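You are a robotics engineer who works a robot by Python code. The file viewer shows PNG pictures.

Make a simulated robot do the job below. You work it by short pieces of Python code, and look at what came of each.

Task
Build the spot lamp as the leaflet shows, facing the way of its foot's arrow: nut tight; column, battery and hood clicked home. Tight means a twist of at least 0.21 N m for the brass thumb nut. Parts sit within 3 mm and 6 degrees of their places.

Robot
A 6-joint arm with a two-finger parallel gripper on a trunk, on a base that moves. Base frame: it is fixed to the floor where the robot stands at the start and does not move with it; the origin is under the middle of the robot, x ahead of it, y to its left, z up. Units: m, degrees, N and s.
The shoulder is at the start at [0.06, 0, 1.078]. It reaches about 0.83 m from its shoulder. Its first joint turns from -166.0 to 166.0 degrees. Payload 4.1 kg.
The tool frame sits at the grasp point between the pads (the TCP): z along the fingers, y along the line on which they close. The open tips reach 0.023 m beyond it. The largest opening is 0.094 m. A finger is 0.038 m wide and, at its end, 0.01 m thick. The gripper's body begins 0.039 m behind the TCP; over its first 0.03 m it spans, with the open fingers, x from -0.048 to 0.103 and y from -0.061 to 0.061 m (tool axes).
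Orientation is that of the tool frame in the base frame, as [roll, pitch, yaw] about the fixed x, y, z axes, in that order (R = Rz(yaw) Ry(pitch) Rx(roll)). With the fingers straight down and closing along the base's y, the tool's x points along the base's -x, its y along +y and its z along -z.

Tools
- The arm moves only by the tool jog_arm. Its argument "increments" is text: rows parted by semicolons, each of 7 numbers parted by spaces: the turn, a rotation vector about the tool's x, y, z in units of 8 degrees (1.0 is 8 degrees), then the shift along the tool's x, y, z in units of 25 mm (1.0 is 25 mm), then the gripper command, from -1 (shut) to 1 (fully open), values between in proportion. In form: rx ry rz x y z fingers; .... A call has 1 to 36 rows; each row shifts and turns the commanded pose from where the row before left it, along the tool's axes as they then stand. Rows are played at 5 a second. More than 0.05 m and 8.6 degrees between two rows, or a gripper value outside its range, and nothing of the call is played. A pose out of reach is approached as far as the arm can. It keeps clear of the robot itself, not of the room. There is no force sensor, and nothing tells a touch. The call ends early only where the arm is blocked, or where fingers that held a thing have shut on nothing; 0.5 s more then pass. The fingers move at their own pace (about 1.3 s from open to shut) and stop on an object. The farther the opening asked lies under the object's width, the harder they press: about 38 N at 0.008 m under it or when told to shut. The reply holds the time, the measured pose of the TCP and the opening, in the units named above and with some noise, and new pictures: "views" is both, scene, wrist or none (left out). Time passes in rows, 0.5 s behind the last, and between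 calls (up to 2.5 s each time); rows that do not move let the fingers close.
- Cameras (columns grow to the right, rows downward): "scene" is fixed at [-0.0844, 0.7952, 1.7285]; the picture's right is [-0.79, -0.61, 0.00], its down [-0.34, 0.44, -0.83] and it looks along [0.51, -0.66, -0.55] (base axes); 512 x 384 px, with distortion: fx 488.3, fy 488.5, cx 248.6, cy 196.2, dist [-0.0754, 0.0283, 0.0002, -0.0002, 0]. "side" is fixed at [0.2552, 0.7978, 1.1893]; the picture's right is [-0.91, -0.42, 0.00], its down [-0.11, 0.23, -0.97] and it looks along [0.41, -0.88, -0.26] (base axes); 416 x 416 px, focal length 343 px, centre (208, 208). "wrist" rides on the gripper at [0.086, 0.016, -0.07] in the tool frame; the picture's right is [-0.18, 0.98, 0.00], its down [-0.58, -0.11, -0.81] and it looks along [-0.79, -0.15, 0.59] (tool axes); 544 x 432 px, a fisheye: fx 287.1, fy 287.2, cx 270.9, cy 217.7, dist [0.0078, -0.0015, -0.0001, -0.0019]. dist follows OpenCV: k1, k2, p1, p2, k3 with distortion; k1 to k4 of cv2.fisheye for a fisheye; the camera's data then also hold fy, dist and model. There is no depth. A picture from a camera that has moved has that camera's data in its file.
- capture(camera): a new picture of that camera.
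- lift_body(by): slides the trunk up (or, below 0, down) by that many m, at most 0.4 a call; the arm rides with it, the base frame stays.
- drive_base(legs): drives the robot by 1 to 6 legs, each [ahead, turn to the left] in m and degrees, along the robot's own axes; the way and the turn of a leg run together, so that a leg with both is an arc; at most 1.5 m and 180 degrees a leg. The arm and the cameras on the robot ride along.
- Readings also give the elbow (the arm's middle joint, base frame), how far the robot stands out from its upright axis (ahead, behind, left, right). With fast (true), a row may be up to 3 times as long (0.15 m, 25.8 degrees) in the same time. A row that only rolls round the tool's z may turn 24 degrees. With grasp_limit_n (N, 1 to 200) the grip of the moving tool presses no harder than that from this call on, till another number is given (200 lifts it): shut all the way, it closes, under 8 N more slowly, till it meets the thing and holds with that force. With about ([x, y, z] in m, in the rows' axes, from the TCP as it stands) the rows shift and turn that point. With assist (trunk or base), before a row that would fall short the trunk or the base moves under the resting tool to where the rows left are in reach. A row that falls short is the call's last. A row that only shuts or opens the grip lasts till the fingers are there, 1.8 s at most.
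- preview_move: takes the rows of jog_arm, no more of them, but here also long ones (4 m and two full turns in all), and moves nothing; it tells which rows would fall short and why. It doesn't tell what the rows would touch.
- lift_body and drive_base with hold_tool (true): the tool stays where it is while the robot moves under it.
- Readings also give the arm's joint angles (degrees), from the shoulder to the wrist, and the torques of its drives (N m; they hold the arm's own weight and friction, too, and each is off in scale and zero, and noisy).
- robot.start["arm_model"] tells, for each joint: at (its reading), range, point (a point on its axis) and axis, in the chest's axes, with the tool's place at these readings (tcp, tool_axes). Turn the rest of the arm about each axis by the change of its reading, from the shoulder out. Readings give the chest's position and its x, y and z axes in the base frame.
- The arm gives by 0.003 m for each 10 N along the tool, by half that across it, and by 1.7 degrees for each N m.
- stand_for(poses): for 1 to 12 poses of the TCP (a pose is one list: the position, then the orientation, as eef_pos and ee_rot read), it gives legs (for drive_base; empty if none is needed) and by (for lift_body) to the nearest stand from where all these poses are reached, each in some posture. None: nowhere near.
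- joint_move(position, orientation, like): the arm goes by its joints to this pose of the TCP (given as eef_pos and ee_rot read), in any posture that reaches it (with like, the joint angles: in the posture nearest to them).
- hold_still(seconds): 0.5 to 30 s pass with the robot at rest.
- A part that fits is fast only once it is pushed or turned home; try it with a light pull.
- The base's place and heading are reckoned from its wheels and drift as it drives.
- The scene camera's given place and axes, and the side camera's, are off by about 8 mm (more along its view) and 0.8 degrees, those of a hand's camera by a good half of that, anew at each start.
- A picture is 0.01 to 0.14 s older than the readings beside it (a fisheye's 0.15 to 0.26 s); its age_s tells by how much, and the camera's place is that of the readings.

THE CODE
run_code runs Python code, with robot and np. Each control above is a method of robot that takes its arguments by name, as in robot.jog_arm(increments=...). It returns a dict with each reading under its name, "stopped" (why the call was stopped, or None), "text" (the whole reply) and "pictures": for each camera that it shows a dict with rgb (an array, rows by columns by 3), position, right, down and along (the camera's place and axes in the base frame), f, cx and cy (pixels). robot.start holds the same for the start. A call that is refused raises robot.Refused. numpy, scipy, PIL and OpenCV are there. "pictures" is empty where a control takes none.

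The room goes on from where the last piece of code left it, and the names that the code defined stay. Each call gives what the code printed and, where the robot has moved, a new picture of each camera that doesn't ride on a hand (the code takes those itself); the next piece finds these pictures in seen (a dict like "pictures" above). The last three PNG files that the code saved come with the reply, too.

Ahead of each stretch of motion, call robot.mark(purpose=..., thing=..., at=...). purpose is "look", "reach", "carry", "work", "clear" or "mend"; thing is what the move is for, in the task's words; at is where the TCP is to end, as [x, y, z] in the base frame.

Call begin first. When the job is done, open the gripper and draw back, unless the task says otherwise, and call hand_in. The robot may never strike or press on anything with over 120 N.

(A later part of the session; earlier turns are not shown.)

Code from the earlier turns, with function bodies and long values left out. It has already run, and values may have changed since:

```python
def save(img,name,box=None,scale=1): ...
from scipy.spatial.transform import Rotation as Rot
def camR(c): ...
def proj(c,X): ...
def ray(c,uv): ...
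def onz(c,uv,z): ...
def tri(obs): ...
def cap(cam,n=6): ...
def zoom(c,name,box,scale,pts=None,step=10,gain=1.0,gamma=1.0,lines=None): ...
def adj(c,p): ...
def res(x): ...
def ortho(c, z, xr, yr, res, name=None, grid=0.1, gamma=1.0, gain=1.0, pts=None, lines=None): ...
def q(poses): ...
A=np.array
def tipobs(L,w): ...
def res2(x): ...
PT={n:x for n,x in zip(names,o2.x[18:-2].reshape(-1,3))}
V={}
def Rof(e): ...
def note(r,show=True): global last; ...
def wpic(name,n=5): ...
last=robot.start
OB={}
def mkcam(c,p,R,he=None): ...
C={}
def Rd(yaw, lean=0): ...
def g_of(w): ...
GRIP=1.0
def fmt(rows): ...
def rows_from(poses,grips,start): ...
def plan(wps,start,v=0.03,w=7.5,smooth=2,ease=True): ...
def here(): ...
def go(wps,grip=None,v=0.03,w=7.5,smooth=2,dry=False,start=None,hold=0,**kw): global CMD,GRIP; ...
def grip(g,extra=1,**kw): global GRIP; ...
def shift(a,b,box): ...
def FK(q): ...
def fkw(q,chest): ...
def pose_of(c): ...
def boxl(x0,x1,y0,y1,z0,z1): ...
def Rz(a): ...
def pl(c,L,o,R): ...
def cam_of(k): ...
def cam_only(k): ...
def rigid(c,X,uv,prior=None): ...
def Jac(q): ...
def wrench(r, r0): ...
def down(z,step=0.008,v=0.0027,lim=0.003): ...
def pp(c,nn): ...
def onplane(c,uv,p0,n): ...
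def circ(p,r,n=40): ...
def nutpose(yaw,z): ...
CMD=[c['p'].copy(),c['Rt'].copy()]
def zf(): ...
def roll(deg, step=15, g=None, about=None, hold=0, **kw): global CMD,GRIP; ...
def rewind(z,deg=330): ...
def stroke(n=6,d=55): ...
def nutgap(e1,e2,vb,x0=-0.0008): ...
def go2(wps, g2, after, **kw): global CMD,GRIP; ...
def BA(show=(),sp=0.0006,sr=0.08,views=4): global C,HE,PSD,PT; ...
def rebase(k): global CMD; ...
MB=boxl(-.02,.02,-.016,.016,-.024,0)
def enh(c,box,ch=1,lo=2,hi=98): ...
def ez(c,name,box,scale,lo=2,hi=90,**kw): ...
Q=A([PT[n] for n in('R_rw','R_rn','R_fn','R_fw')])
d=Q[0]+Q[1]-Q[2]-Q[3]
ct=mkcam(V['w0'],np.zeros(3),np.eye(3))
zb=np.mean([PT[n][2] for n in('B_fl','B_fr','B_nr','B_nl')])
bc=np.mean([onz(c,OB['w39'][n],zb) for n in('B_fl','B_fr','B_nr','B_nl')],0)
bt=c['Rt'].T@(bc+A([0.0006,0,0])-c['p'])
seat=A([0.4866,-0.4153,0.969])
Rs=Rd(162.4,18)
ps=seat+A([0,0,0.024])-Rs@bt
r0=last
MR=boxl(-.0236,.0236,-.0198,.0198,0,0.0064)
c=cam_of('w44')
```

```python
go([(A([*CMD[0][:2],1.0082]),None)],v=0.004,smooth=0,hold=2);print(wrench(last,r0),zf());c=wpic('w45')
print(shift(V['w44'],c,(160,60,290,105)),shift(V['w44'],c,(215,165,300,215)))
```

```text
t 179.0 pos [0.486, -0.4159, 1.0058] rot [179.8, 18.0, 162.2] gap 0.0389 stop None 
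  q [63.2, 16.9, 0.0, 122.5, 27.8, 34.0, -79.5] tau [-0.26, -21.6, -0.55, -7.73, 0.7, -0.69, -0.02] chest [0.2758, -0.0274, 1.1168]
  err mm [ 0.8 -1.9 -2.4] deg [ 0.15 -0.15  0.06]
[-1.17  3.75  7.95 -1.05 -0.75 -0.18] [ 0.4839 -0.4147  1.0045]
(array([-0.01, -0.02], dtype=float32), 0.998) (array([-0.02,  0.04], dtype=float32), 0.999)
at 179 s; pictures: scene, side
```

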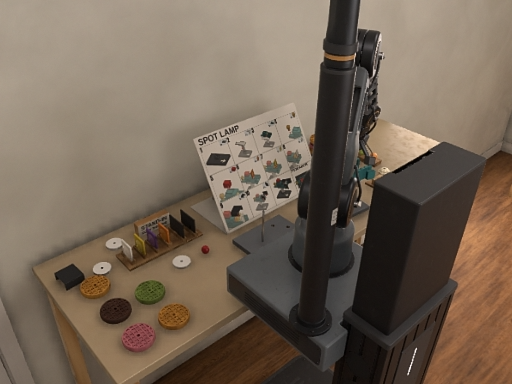

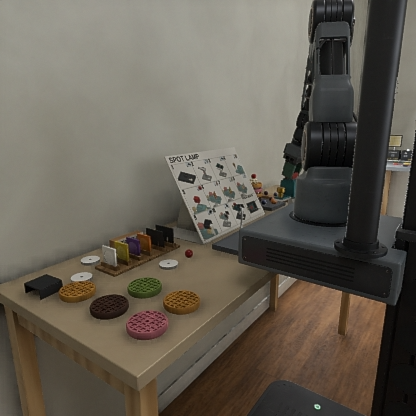

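```python
OB['w42'].update({'F_no':(71.7,101),'F_wo':(123.8,147.7),'F_n3f':(83.7,108.7),'F_n3r':(87.5,106.8),'F_n2f':(101,101.3),'F_n2r':(109.7,97.3),'F_n1f':(124.3,92.3),'F_n1r':(134.8,88),
'G_nro':(97.5,61.3),'G_nfo':(60.3,70),'G_nfi':(68,82.7),'F_w2r':(145,133.5),'F_w1r':(167.3,127.5),'F_w3r':(124.7,139.5)})
OB['w25'].update({'F_no':(254.3,230.3),'F_wo':(326.5,223.3),'F_n3f':(266,228.2),'F_n3r':(264.5,224.2),'F_n2f':(262.3,218),'F_n2r':(260,211.7),'F_n1f':(257.2,203.7),'F_n1r':(254.7,197),
'G_nro':(236.5,202),'G_nfo':(236.7,221.5),'G_nfi':(249,221.7),'F_w2r':(313,205.7),'F_w1r':(311.3,190.7),'F_w3r':(314.5,219.3)})
BA(show=[],views=4)
LO=A([0.4866,-0.4153,0]);LR=Rz(252.4)  # x forward, y toward the wall
L2=lambda p:(LR.T@(A(p)-LO)*1e3).round(1)
LW=lambda f,s,z:LO+LR@A([f,s,z])*1e-3
for n in PT:
    if n[:2] in('F_','G_','R_','k_'): print(n,L2(PT[n]),(PSD[n]*1e3).round(1))
c=C['w42']
for n,uv in [('wall rear o',(153,68)),('wall rear i',(156,72.5)),('front i',(75,104))]: print(n,L2(onz(c,uv,PT['F_no'][2])))
for uv in [(145.3,77.3),(150.3,83.7),(151,75.3),(130,82.7),(118.3,87),(104,92.3),(95.5,96),(83,102)]: print(uv,L2(onz(c,uv,PT['F_n2f'][2])))
for uv in [(337.3,190.3),(325,193.5),(344,209.7),(332.7,212.7)]: print('far holder',L2(onz(C['w25'],uv,PT['G_nfo'][2])))
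for uv in [(103,74),(64.5,71.7),(95.3,65.3)]: print('near holder',L2(onz(c,uv,PT['G_nfo'][2])))
print('floor',L2(onplane(c,(126.7,103.5),LW(0,20,0),LR[:,1])),L2(onplane(c,(136,101),LW(0,20,0),LR[:,1])))
zoom(V['w44'],'a.png',(20,30,200,190),7,gain=1.5,gamma=.9)
```

```text
cost 117.34833815929683 4.914621756446694e-08 HE [ 0.1279 -0.2667 -0.256 ] [ 0.0095  0.0056 -0.0001]
w39 [ 0.01 -0.    0.01] [0.2 0.6 0.1]
w25 [ 0.05 -0.   -0.  ] [ 0.   0.5 -1.5]
w37 [0.01 0.01 0.05] [ 0.4 -0.   0.4]
w42 [-0.02  0.07  0.  ] [-0.5  0.3  0.3]
R_fn [ 0.4606 -0.4318  0.9758] [0.3 0.3 1. ] {'w29': 0.5, 'w25': 2.2, 'w37': 0.2}
k_br [-22.2 -32.2 913.2] [0.3 0.3 1. ]
k_bl [-21.1  31.8 912.1] [0.3 0.8 1.4]
k_fl [ 67.4  31.3 913.6] [0.5 2.2 1.5]
k_fr [ 63.7 -31.8 915.4] [0.8 1.2 1.2]
k_stud [-67.4  -0.1 931.4] [0.2 0.3 1. ]
R_rw [-23.5  19.8 975.4] [0.3 0.3 0.9]
R_rn [-23.7 -19.6 975.7] [0.3 0.3 0.9]
R_fn [ 23.5 -19.8 975.8] [0.3 0.3 1. ]
R_fw [ 23.5  19.9 975.1] [0.4 0.4 1. ]
F_no [106.3 -31.1 955.3] [0.4 0.8 1. ]
F_wo [108.7  29.5 953.9] [0.4 0.8 1. ]
F_n3f [105.1 -20.9 954.8] [0.4 0.8 1. ]
F_n3r [101.3 -21.1 954.4] [0.4 0.8 1.1]
F_n2f [ 90.2 -20.9 954.7] [0.4 0.7 1. ]
F_n2r [ 83.1 -21.1 954.2] [0.3 0.6 1. ]
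F_n1f [ 72.3 -20.9 954.6] [0.3 0.6 1. ]
F_n1r [ 64.8 -21.1 954.3] [0.3 0.5 1. ]
G_nro [ 82.3 -40.7 942.2] [0.4 0.6 1. ]
G_nfo [107.4 -47.9 942.9] [0.4 0.8 1.1]
G_nfi [109.9 -37.1 943.2] [0.4 0.8 1.1]
F_w2r [ 83.   20.  954.2] [0.4 0.7 1. ]
F_w1r [ 65.3  20.  954.2] [0.4 0.6 1. ]
F_w3r [100.6  20.  954.5] [0.4 0.7 1. ]
wall rear o [ 47.1 -30.9 955.3]
wall rear i [ 47.1 -27.5 955.3]
front i [106.4 -27.8 955.3]
(145.3, 77.3) [ 54.6 -26.2 954.7]
(150.3, 83.7) [ 54.5 -20.8 954.7]
(151, 75.3) [ 51.  -26.3 954.7]
(130, 82.7) [ 64.6 -26.3 954.7]
(118.3, 87) [ 72.7 -26.3 954.7]
(104, 92.3) [ 83.2 -26.6 954.7]
(95.5, 96) [ 90.  -26.5 954.7]
(83, 102) [101.  -26.1 954.7]
far holder [ 81.8  40.3 942.9]
far holder [ 84.   30.5 942.9]
far holder [108.   46.  942.9]
far holder [110.5  36.2 942.9]
near holder [ 84.8 -31.2 942.9]
near holder [105.9 -45.3 942.9]
near holder [ 84.8 -39.2 942.9]
floor [107.9  20.  918.1] [ 98.6  20.  918.9]
at 179 s; pictures: a.png
```

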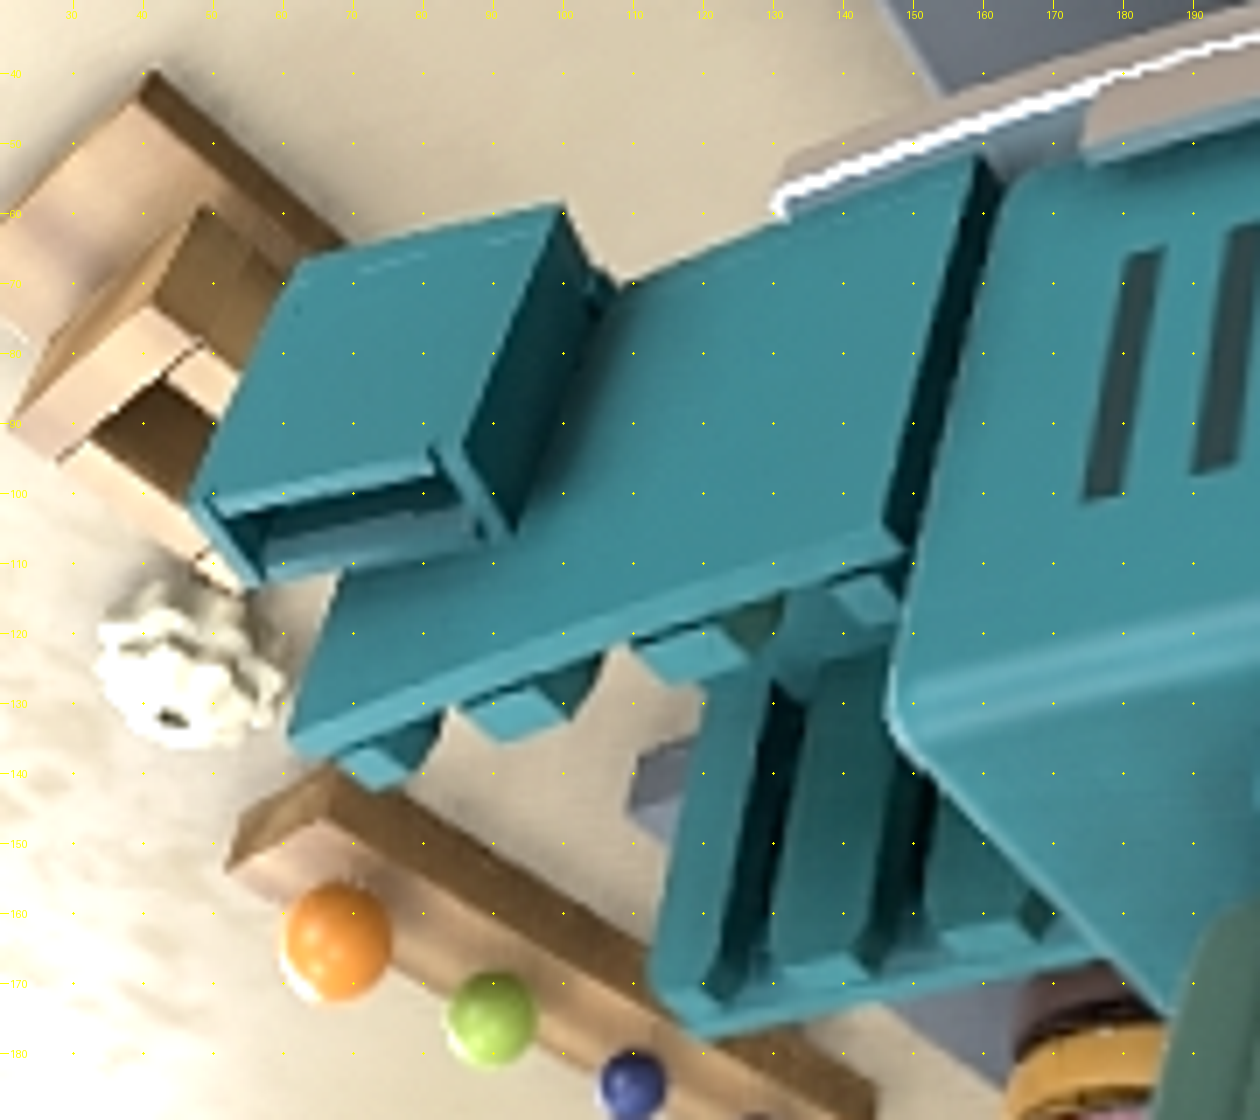

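```python
c=C['w38'];SL={}
for n,b in [('or',(243.9,68.5)),('yel',(337.8,60.8)),('white',(380.7,60.7)),('d1',(190.4,66.5)),('d2',(149.5,76.5))]:
    z=0.8635 if n[0]!='d' else 0.8655
    a,f=onz(c,OB['w38'][n+'_n'],z),onz(c,OB['w38'][n+'_f'],z);d=(f-a)/np.linalg.norm(f-a);q=onplane(c,b,a,d);nv=np.cross([0,0,1],d)
    SL[n]=((a+f)/2,np.degrees(np.arctan2(d[1],d[0])),np.degrees(np.arctan2((a-q)@nv,(a-q)[2])));print(n,SL[n],np.linalg.norm(f-a),q)
def slidepose(n):
    m,y,l=SL[n];R=Rd(y+270);return m+R@A([0.009,0,-0.009]),R
po,Ro=slidepose('or')
robot.mark(purpose='clear',thing='battery',at=[0.485,-0.414,1.06])
go([(A([*CMD[0][:2],1.0055]),None)],smooth=0,grip=g_of(0.068),hold=3);print(last['finger_gap'])
robot.mark(purpose='reach',thing='orange slide',at=[float(v) for v in po])
way=[(A([*CMD[0][:2],1.055]),None,0.02),((0.60,-0.22,1.05),Rd(205,8)),((0.68,-0.03,1.02),Rd(245)),(po+A([-0.01,0,0.09]),Ro),(po+A([0,0,0.055]),Ro,0.02)]
go(way,v=0.035,dry=True);go(way,v=0.035,hold=2);wpic('w46');c=cam_of('w46')
zoom(c,'a.png',(140,0,400,230),5.5,gamma=.7,pts=pp(c,['or_n','or_f','yel_n','yel_f','white_n','white_f','d1_n','d1_f','d2_n','d2_f','wd2','wd3','wd1']))
```

```text
or (array([0.8059, 0.0318, 0.8635]), np.float64(-12.287750403694988), np.float64(0.3480637972701812)) 0.04992994344981379 [0.7814 0.0369 0.8182]
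yel (array([0.8219, 0.1099, 0.8635]), np.float64(-12.21280432842932), np.float64(-1.3969672671669704)) 0.048851087426564695 [0.7983 0.1162 0.8174]
white (array([0.831 , 0.1491, 0.8635]), np.float64(-11.626901354265282), np.float64(-0.7347298607117765)) 0.04960989155552689 [0.8068 0.1547 0.8165]
d1 (array([ 0.7966, -0.0122,  0.8655]), np.float64(-12.074226493385066), np.float64(0.8488950901214009)) 0.07051420277342507 [ 0.7619 -0.0056  0.8164]
d2 (array([ 0.7885, -0.0512,  0.8655]), np.float64(-12.44371373826384), np.float64(1.0121416815530189)) 0.07070784898545408 [ 0.7538 -0.0444  0.8174]
t 179.9 pos [0.4864, -0.4155, 1.0039] rot [179.8, 17.9, 162.3] gap 0.0684 stop None 
  q [63.2, 17.1, 0.0, 122.5, 28.0, 33.8, -79.6] tau [0.29, -18.22, -0.57, -5.18, 0.16, -0.18, 0.03] chest [0.276, -0.0274, 1.117]
  err mm [ 1.2 -1.5 -1.6] deg [ 0.18 -0.06  0.16]
0.0684
23 every row is in reach
t 185.1 pos [0.8021, 0.0243, 0.9279] rot [-180.0, 0.2, -102.2] gap 0.0684 stop None 
  q [-19.3, 38.9, 0.0, 100.6, 0.2, 40.3, -70.4] tau [-0.12, -24.67, -0.57, -5.38, -0.05, -0.02, 0.05] chest [0.276, -0.0273, 1.1169]
  err mm [-1.9  1.3  0.4] deg [ 0.2  -0.04  0.09]
at 185 s; pictures: scene, side, a.png
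```

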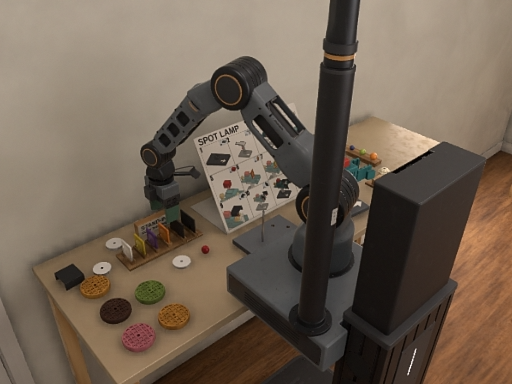

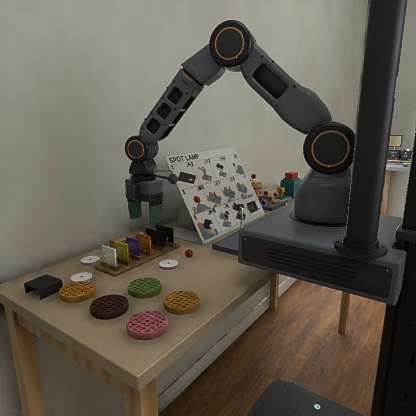

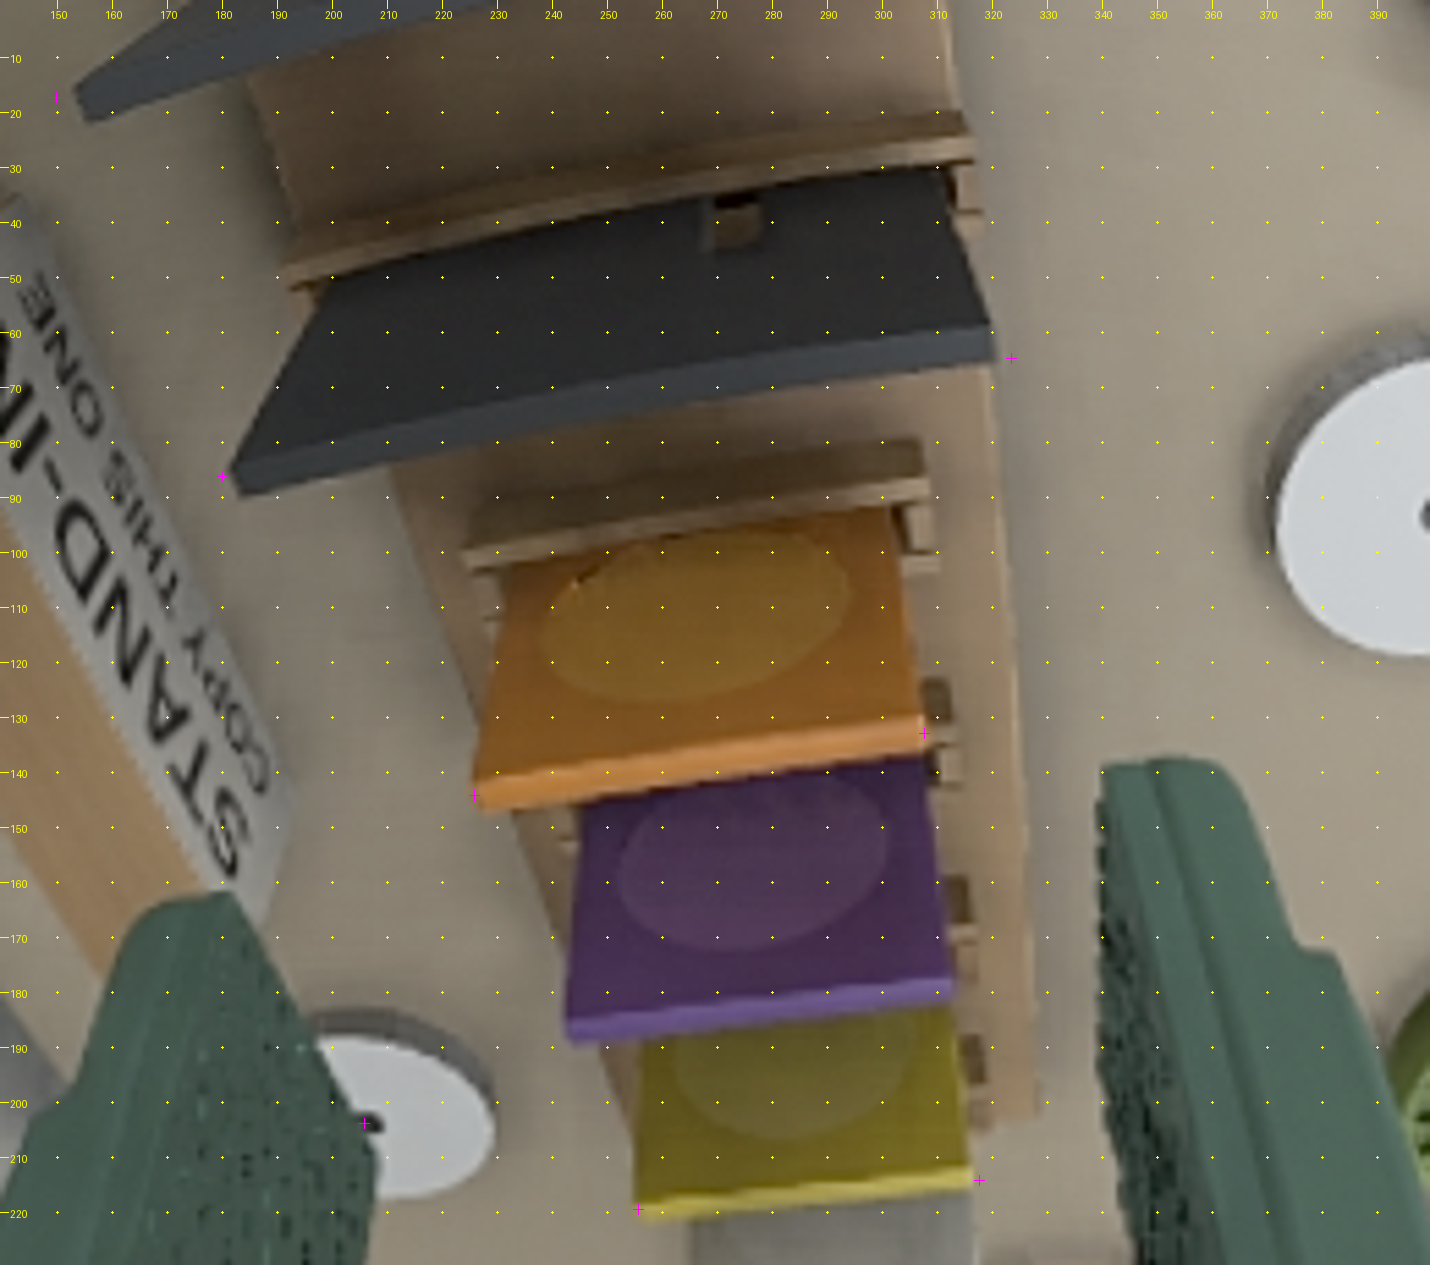

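```python
OB['w46']={'or_n':(307.8,133),'or_f':(226.2,144.8),'yel_n':(316.5,213.5),'yel_f':(255.2,219.8),'d1_n':(320,61.8),'d1_f':(182,87),'d2_f':(154.2,19),'wd3':(206,204)}
for k in 'SD':
    for n in('d1_n','d1_f','d2_f','or_n','or_f','yel_n','yel_f'): OB[k].pop(n,None)
BA(show=['or','yel','d1','d2'],views=2)
SL['or']=((PT['or_n']+PT['or_f'])/2,-12.1,0.35);po,Ro=slidepose('or')
def halfbase(k,f=0.7):
    global CMD
    c=C[k] if k in C else cam_of(k);print('offset',((c['p']-CMD[0])*1e3).round(1));CMD=[CMD[0]+f*(c['p']-CMD[0]),Rot.from_matrix([CMD[1],c['Rt']]).mean(weights=[.5,.5]).as_matrix()]
halfbase('w46')
go([(po+A([0,0,.03]),Ro),(po,Ro)],v=0.012,hold=2);wpic('w47')
grip(-1,extra=1,grasp_limit_n=25);wpic('w48');r0=last
def up(d,step=0.008,v=0.0027,lim=0.004):
    z=CMD[0][2]+d
    while CMD[0][2]<z-1e-5:
        go([(A([*CMD[0][:2],min(z,CMD[0][2]+step)]),None)],v=v,smooth=0)
        if CMD[0][2]-last['eef_pos'][2]>lim: raise RuntimeError('sticks')
MS=boxl(-.0025,.0025,-.025,.025,-.058,0)
for k,f in(('w47','a.png'),('w48','b.png')):
    c=cam_of(k);print(c['p']-po);zoom(c,f,(160,100,370,260),6,gamma=.7,lines=pl(c,MS,SL['or'][0],Rz(-102.1)))
```

```text
cost 113.83836761809769 4.5192404243524654e-08 HE [ 0.1292 -0.2601 -0.2544] [ 0.0095  0.0056 -0.0001]
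w42 [-0.01  0.07  0.  ] [-0.4  0.3  0.3]
w46 [-0.01  0.01  0.01] [ 0.2  0.  -0.2]
yel_n [0.7981 0.1151 0.8637] [0.5 0.5 1.1] {'w0': 0.5, 'w2': 0.5, 'w38': 0.2, 'w46': 0.1}
yel_f [0.8465 0.1049 0.8632] [0.7 0.5 1.1] {'w0': 1.0, 'w2': 0.2, 'w18': 0.2, 'w38': 0.3, 'w46': 0.2}
or_n [0.7816 0.0371 0.8635] [0.5 0.4 1. ] {'w2': 0.7, 'w18': 0.1, 'w38': 0.1, 'w46': 0.1}
or_f [0.8298 0.0268 0.8633] [0.6 0.4 1. ] {'w2': 0.7, 'w18': 0.4, 'w38': 0.5, 'w46': 0.1}
d2_n [ 0.7521 -0.0412  0.8683] [1.9 2.5 3. ] {'S': 0.7, 'D': 0.2, 'w38': 0.1}
R_fn [ 0.4606 -0.4318  0.9758] [0.3 0.3 0.9] {'w29': 0.5, 'w25': 2.2, 'w37': 0.2}
d2_f [ 0.8223 -0.0582  0.8661] [0.6 0.5 1.2] {'w38': 0.1, 'w46': 0.0}
d1_n [ 0.762  -0.0048  0.8655] [0.4 0.4 1.1] {'w38': 0.1, 'w46': 0.1}
d1_f [ 0.8309 -0.0196  0.8655] [0.6 0.4 1.1] {'w38': 0.1, 'w46': 0.1}
offset [-2.5  0.3  0.4]
t 186.9 pos [0.8029, 0.0243, 0.8733] rot [-180.0, 0.2, -102.2] gap 0.0684 stop None 
  q [-19.3, 46.4, 0.0, 99.2, 0.2, 34.3, -70.5] tau [0.01, -25.32, -0.66, -4.93, -0.03, -0.2, 0.03] chest [0.276, -0.0273, 1.1169]
  err mm [-0.9  1.1  0.9] deg [ 0.2  -0.04 -0.1 ]
t 188.3 pos [0.803, 0.0246, 0.873] rot [-179.9, 0.1, -102.2] gap 0.0491 stop None 
  q [-19.3, 46.4, 0.0, 99.1, 0.1, 34.3, -70.3] tau [0.09, -26.17, -0.66, -4.62, -0.1, -0.13, 0.04] chest [0.276, -0.0273, 1.1169]
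[-0.0014  0.0005  0.    ]
[-0.001   0.0006 -0.0001]
at 188 s; pictures: scene, side, a.png, b.png
```

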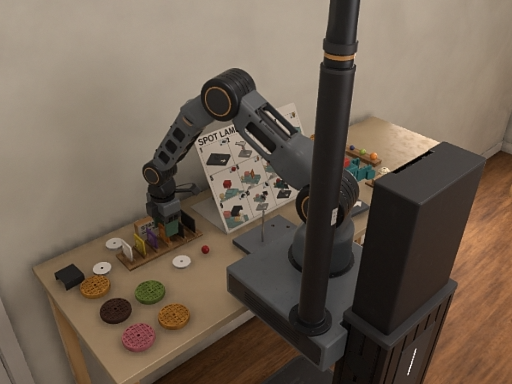

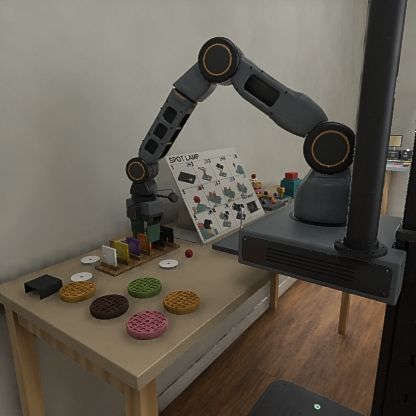

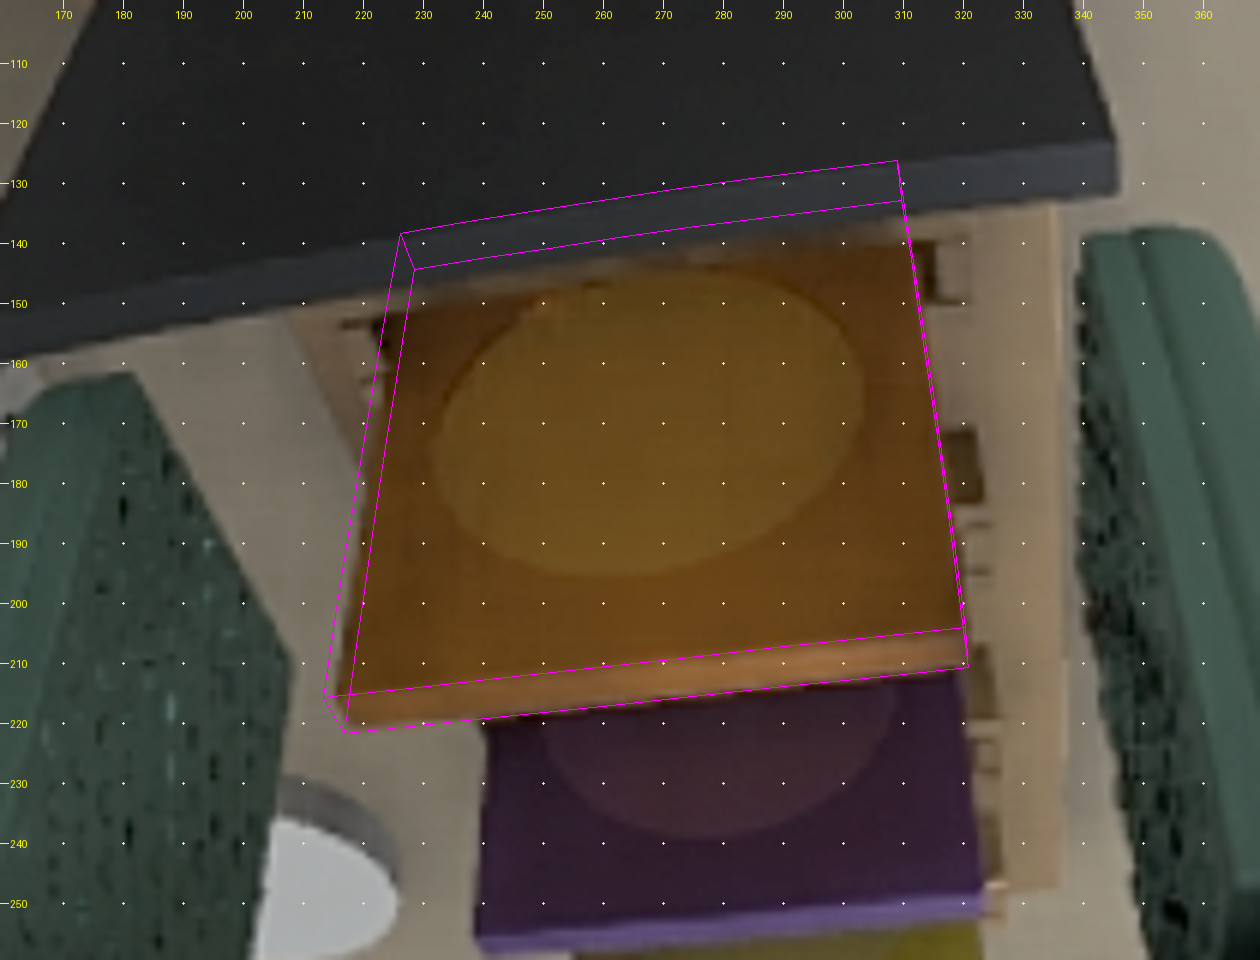

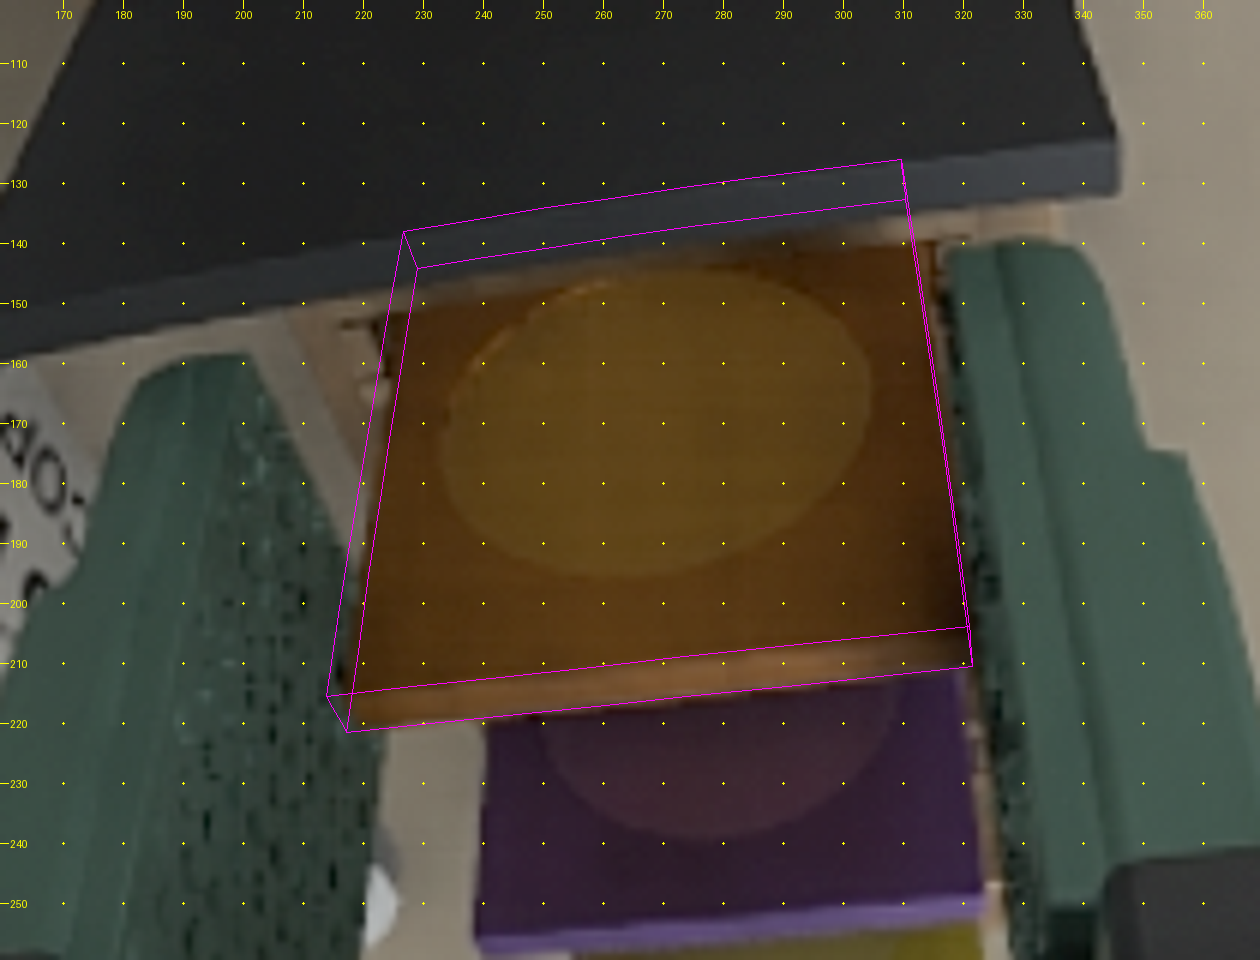

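```python
c=cam_of('w48');st=c['Rt'].T@(SL['or'][0]-c['p']);st[1]=0;print(st)
Rl=Rd(252.4)
def slotpose(f,st,R=Rl): return LW(f,-0.4,976)-R@st
pt=slotpose(59.6,st);print(pt)
robot.mark(purpose='carry',thing='orange slide',at=[float(v) for v in pt])
def carry_way(pt,R,h=0.058):
    p=CMD[0]
    return [(p+A([0,0,0.016]),None,0.003),(p+A([0,0,0.085]),None,0.02),((0.68,-0.03,1.04),None),((0.59,-0.27,1.085),R),(pt+A([0.03,0.01,0.095]),R),(pt+A([0,0,h]),R,0.02)]
way=carry_way(pt,Rl);go(way,v=0.035,dry=True);go(way,v=0.035,hold=2);wpic('w49');c=cam_of('w49');print(c['p']-CMD[0])
FN=[n for n in PT if n[:2] in('F_','G_','R_')]
zoom(c,'a.png',(150,0,390,240),5,gain=1.2,gamma=.8,lines=pl(ct,boxl(-.0025,.0025,-.0247,.0247,0,.058),st,np.eye(3)),pts=pp(c,FN))
zoom(c,'b.png',(0,0,544,290),2.9,step=20,gamma=.8,pts=pp(c,['h1','h2','h3','lf_br','foot_fr','foot_nr','foot_nl','foot_fl','cherry']))
```

```text
[-0.0086  0.      0.0089]
[ 0.4656 -0.4802  0.9849]
32 every row is in reach
t 195.3 pos [0.4657, -0.4794, 1.0413] rot [-179.7, 0.0, -107.6] gap 0.0491 stop None 
  q [62.0, 24.7, 0.0, 101.0, 0.3, 54.1, -146.2] tau [0.55, -21.71, -0.59, -6.55, 0.03, -0.08, 0.01] chest [0.2759, -0.0275, 1.1169]
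  err mm [ 0.1  0.8 -1.6] deg [-0.09 -0.29 -0.  ]
[-0.0008  0.0003 -0.0017]
at 195 s; pictures: scene, side, a.png, b.png
```

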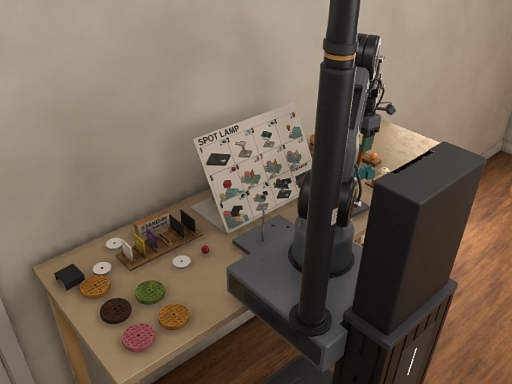

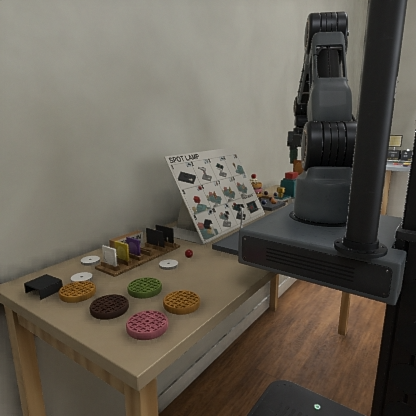

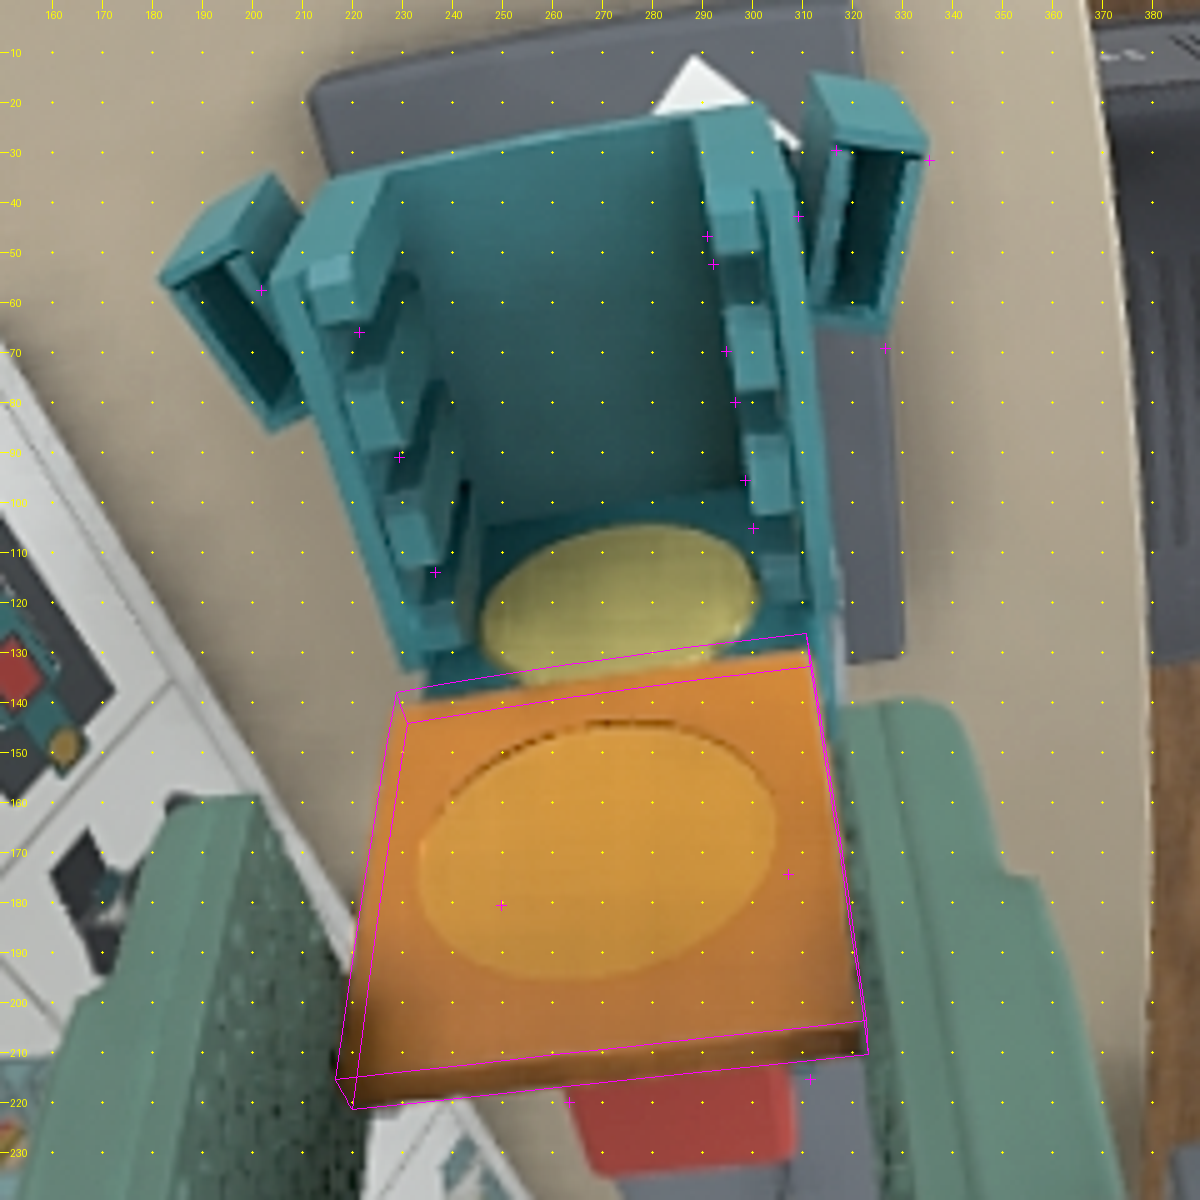

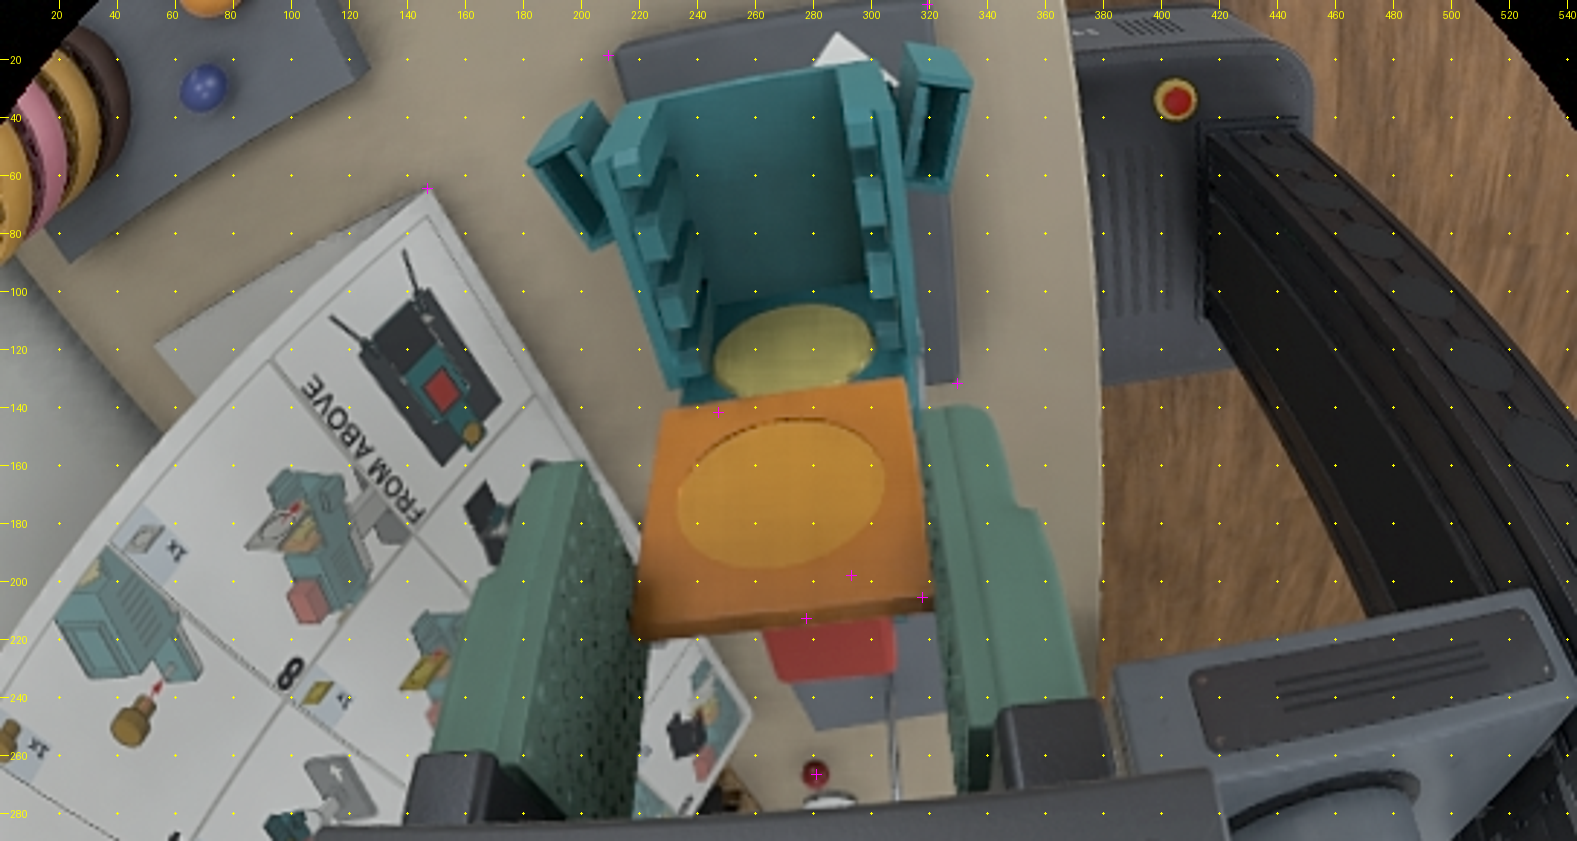

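```python
zoom(c,'a.png',(175,25,255,145),10,gain=1.6,gamma=.9,step=5);zoom(c,'b.png',(280,10,345,135),10,gain=1.6,gamma=.9,step=5)
```

```text
at 195 s; pictures: a.png, b.png
```

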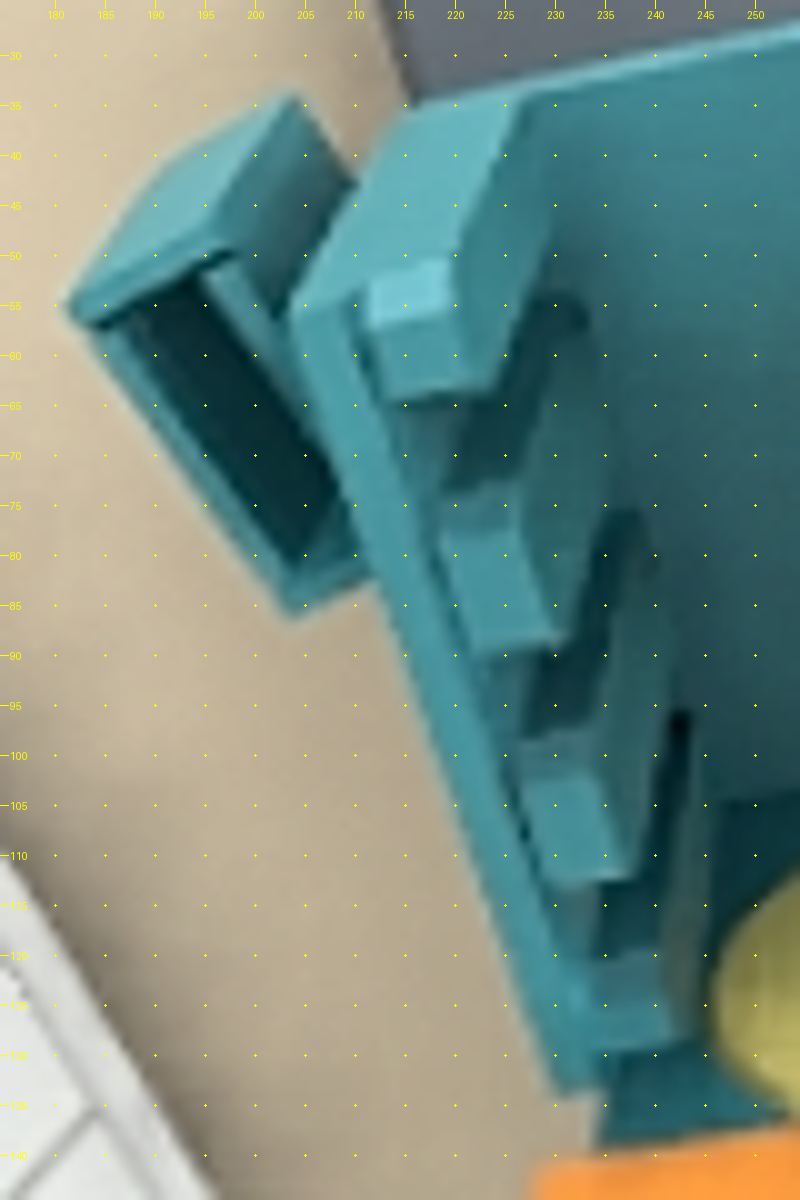

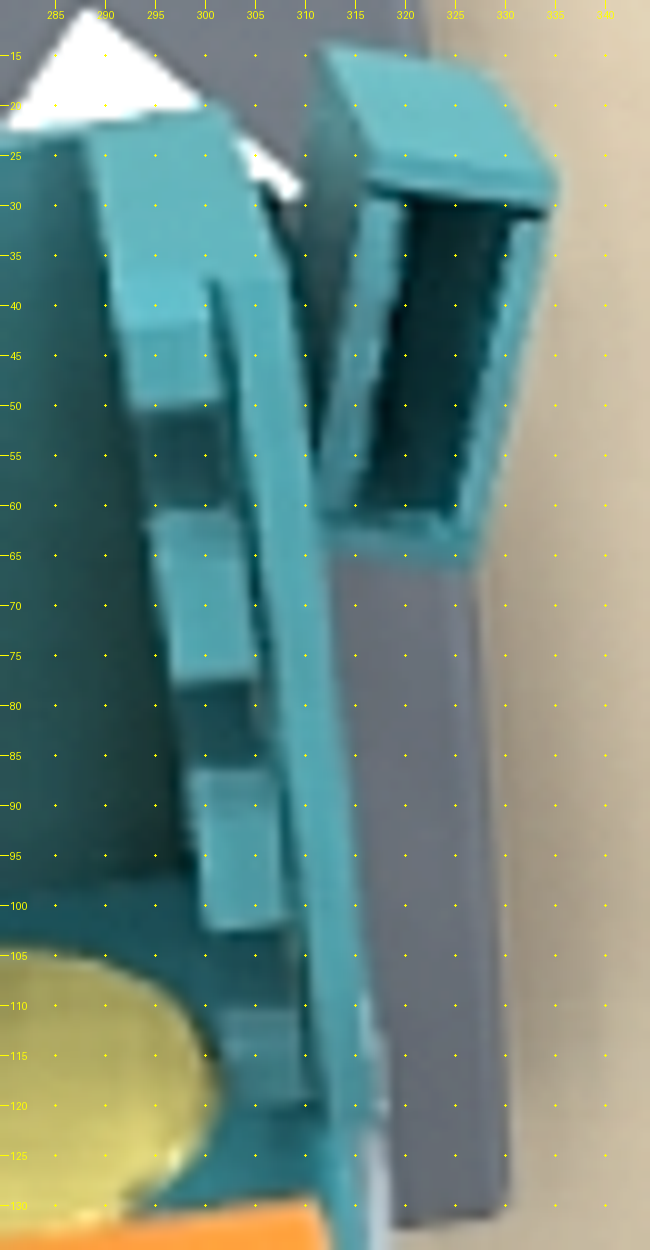

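```python
OB['w49']={'F_n2f':(294.8,65),'F_n2r':(296.8,77.7),'F_n1f':(299,91),'F_n1r':(300.3,102.5),'F_n3f':(291.3,42),'F_n3r':(292.7,50.2),'F_w3r':(221.8,63.7),'F_w2r':(229.8,88.8),'F_w1r':(237.3,112.3),
'G_nfo':(335.8,28.3),'G_nfi':(316.3,25.5),'G_nro':(326.7,66.7),'G_wfo':(180.7,55),'G_wfi':(196.5,47),'G_wro':(203.8,86.5),'F_no':(308.3,37.5),'F_wo':(203.3,55),'arrow':(288.3,10.2),'b_bl':(69.5,29.8),'lf_br':(147.3,64.5),'cherry':(280.8,266.2)}
OB['w25'].update({'G_wro':(337.3,190.3),'G_wfo':(344,209.7),'G_wfi':(332.7,212.7)});OB['w25'].pop('R_fn');OB['w25'].pop('R_fw')
BA(show=['F_','G_','arrow'],views=6)
for n in PT:
    if n[:2] in('F_','G_','R_'): print(n,L2(PT[n]))
c=C['w49']
for uv in [(302,114.5),(241,123.5),(226,77),(233.5,101.5),(208.3,54.5),(233.5,125),(302.5,38),(309.3,100)]: print(uv,L2(onz(c,uv,.9548)))
print('housing face',L2(onz(c,(270,101),.9185)))
for h in (.054,.055,.056,.058): print(h,onz(ct,(228,141),st[2]+h),onz(ct,(311.3,129.2),st[2]+h))
```

```text
cost 123.11999155870961 2.6119179481933823e-08 HE [ 0.1222 -0.2636 -0.2557] [ 0.0096  0.0056 -0.0004]
w39 [ 0.01 -0.    0.01] [0.2 0.5 0.3]
w25 [0.04 0.   0.04] [-0.   0.2 -2.2]
w37 [ 0.   -0.    0.04] [ 0.1 -0.2  0.6]
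w42 [ 0.    0.02 -0.01] [-0.9  0.3  0.3]
w46 [-0.01  0.01  0.01] [ 0.2  0.  -0.2]
w49 [-0.03  0.01  0.01] [0.7 0.3 0.8]
arrow [ 0.4362 -0.4987  0.8185] [0.3 0.3 1.1] {'w0': 0.2, 'w2': 0.1, 'S': 0.7, 'w3': 0.3, 'w4': 0.2, 'w5': 0.2, 'w49': 0.6}
F_no [ 0.4247 -0.5092  0.9539] [0.3 0.4 1. ] {'w25': 0.9, 'w42': 0.2, 'w49': 0.2}
F_wo [ 0.4816 -0.5282  0.9536] [0.3 0.4 1. ] {'w25': 0.4, 'w42': 0.1, 'w49': 0.3}
F_n3f [ 0.4345 -0.5106  0.9537] [0.3 0.4 1. ] {'w25': 0.2, 'w42': 0.6, 'w49': 0.3}
F_n3r [ 0.4358 -0.506   0.954 ] [0.3 0.4 1. ] {'w25': 1.0, 'w42': 0.6, 'w49': 0.2}
F_n2f [ 0.4391 -0.4965  0.9535] [0.3 0.4 1. ] {'w25': 0.5, 'w42': 0.8, 'w49': 0.3}
F_n2r [ 0.4413 -0.4886  0.9538] [0.3 0.3 0.9] {'w25': 0.1, 'w42': 0.3, 'w49': 0.3}
F_n1f [ 0.4445 -0.4791  0.9534] [0.3 0.4 1. ] {'w25': 0.3, 'w42': 0.8, 'w49': 0.5}
F_n1r [ 0.4469 -0.4714  0.9537] [0.3 0.3 0.9] {'w25': 0.2, 'w42': 0.2, 'w49': 0.2}
G_nro [ 0.4227 -0.4821  0.9415] [0.3 0.3 1. ] {'w25': 0.1, 'w42': 0.1, 'w49': 0.2}
G_nfo [ 0.4081 -0.5042  0.942 ] [0.3 0.4 1. ] {'w25': 0.1, 'w42': 0.1, 'w49': 0.1}
G_nfi [ 0.4178 -0.5103  0.942 ] [0.3 0.4 1. ] {'w25': 0.6, 'w42': 0.2, 'w49': 0.2}
F_w2r [ 0.4806 -0.5009  0.9539] [0.3 0.3 0.9] {'w25': 0.0, 'w42': 0.1, 'w49': 0.1}
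F_w1r [ 0.4859 -0.4838  0.954 ] [0.3 0.3 0.9] {'w25': 0.3, 'w42': 0.4, 'w49': 0.1}
F_w3r [ 0.4752 -0.5178  0.9541] [0.3 0.4 1. ] {'w25': 0.0, 'w42': 0.1, 'w49': 0.1}
G_wro [ 0.4998 -0.5066  0.9415] [0.4 0.4 1. ] {'w25': 0.6, 'w49': 0.4}
G_wfo [ 0.498  -0.5335  0.9419] [0.4 0.4 1. ] {'w25': 0.4, 'w49': 0.3}
G_wfi [ 0.4869 -0.5324  0.9416] [0.4 0.4 1. ] {'w25': 0.9, 'w49': 0.4}
R_rw [-23.4  20.  975.5]
R_rn [-23.6 -19.5 975.8]
R_fn [ 24.  -19.7 976. ]
F_no [108.2 -30.6 953.9]
F_wo [109.1  29.4 953.6]
F_n3f [106.6 -20.8 953.7]
F_n3r [101.8 -21.  954. ]
F_n2f [ 91.8 -20.7 953.5]
F_n2r [ 83.6 -21.  953.8]
F_n1f [ 73.6 -20.8 953.4]
F_n1r [ 65.4 -20.9 953.7]
G_nro [ 82.9 -40.7 941.5]
G_nfo [108.5 -47.9 942. ]
G_nfi [111.4 -36.8 942. ]
F_w2r [ 83.4  20.1 953.9]
F_w1r [ 65.5  20.  954. ]
F_w3r [101.2  20.2 954.1]
G_wro [ 83.   40.1 941.5]
G_wfo [109.3  46.6 941.9]
G_wfi [111.6  35.7 941.6]
(302, 114.5) [ 56.8 -20.8 954.8]
(241, 123.5) [ 56.6  19.7 954.8]
(226, 77) [ 92.3  20.  954.8]
(233.5, 101.5) [ 74.4  20.1 954.8]
(208.3, 54.5) [109.1  26.  954.8]
(233.5, 125) [ 56.5  25.  954.8]
(302.5, 38) [108.7 -27.3 954.8]
(309.3, 100) [ 67.2 -26.6 954.8]
housing face [ 49.1   1.9 918.5]
0.054 [-0.0053 -0.0245  0.0629] [-0.0054  0.0247  0.0629]
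0.055 [-0.006  -0.0248  0.0639] [-0.0061  0.0247  0.0639]
0.056 [-0.0068 -0.0251  0.0649] [-0.0069  0.0247  0.0649]
0.058 [-0.0083 -0.0258  0.0669] [-0.0084  0.0248  0.0669]
at 195 s; pictures: none, as the robot has not moved
```

```python
import inspect
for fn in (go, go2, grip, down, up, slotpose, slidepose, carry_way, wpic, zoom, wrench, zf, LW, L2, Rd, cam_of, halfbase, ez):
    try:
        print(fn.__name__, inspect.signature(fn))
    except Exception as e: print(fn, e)
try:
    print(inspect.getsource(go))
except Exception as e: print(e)
print(CMD, GRIP)
print(last['text'][:900])
c=wpic('w50')
from PIL import Image
Image.fromarray(V['w50']['rgb']).resize((1088,864),Image.LANCZOS).save('a.png')
```

```text
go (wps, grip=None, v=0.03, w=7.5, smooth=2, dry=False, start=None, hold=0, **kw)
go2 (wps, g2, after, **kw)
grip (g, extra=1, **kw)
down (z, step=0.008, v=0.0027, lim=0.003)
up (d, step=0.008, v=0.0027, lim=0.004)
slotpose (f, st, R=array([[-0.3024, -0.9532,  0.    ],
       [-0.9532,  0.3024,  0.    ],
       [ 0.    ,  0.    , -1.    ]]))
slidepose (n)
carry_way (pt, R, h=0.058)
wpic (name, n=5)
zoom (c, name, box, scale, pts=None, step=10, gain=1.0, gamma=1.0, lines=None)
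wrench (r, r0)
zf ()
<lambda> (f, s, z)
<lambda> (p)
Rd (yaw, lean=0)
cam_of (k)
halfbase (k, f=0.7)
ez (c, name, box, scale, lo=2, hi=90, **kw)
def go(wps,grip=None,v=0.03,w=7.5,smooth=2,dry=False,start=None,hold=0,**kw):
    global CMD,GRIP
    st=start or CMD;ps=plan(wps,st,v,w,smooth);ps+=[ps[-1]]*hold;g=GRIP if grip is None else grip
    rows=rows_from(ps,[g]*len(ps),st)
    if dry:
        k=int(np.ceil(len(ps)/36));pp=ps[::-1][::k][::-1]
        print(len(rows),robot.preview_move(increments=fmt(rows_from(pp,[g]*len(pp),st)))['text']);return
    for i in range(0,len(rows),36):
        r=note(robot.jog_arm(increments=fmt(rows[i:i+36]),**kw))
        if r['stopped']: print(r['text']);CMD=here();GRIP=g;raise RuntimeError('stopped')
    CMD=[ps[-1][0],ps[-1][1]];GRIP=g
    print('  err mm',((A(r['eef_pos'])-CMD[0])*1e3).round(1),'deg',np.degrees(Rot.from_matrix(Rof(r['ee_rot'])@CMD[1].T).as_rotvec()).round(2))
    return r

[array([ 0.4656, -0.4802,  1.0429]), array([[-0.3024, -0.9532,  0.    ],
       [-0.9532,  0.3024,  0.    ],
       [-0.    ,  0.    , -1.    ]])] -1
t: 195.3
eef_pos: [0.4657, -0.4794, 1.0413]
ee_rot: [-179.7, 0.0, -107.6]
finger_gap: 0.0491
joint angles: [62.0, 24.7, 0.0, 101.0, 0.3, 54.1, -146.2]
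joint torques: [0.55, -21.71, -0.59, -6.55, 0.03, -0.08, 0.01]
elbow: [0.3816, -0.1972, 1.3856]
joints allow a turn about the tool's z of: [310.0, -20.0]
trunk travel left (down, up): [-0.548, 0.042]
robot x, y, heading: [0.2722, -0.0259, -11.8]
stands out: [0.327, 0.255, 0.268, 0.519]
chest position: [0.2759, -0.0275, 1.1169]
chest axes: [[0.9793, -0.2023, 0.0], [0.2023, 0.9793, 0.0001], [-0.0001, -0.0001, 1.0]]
at 195 s; pictures: a.png
```

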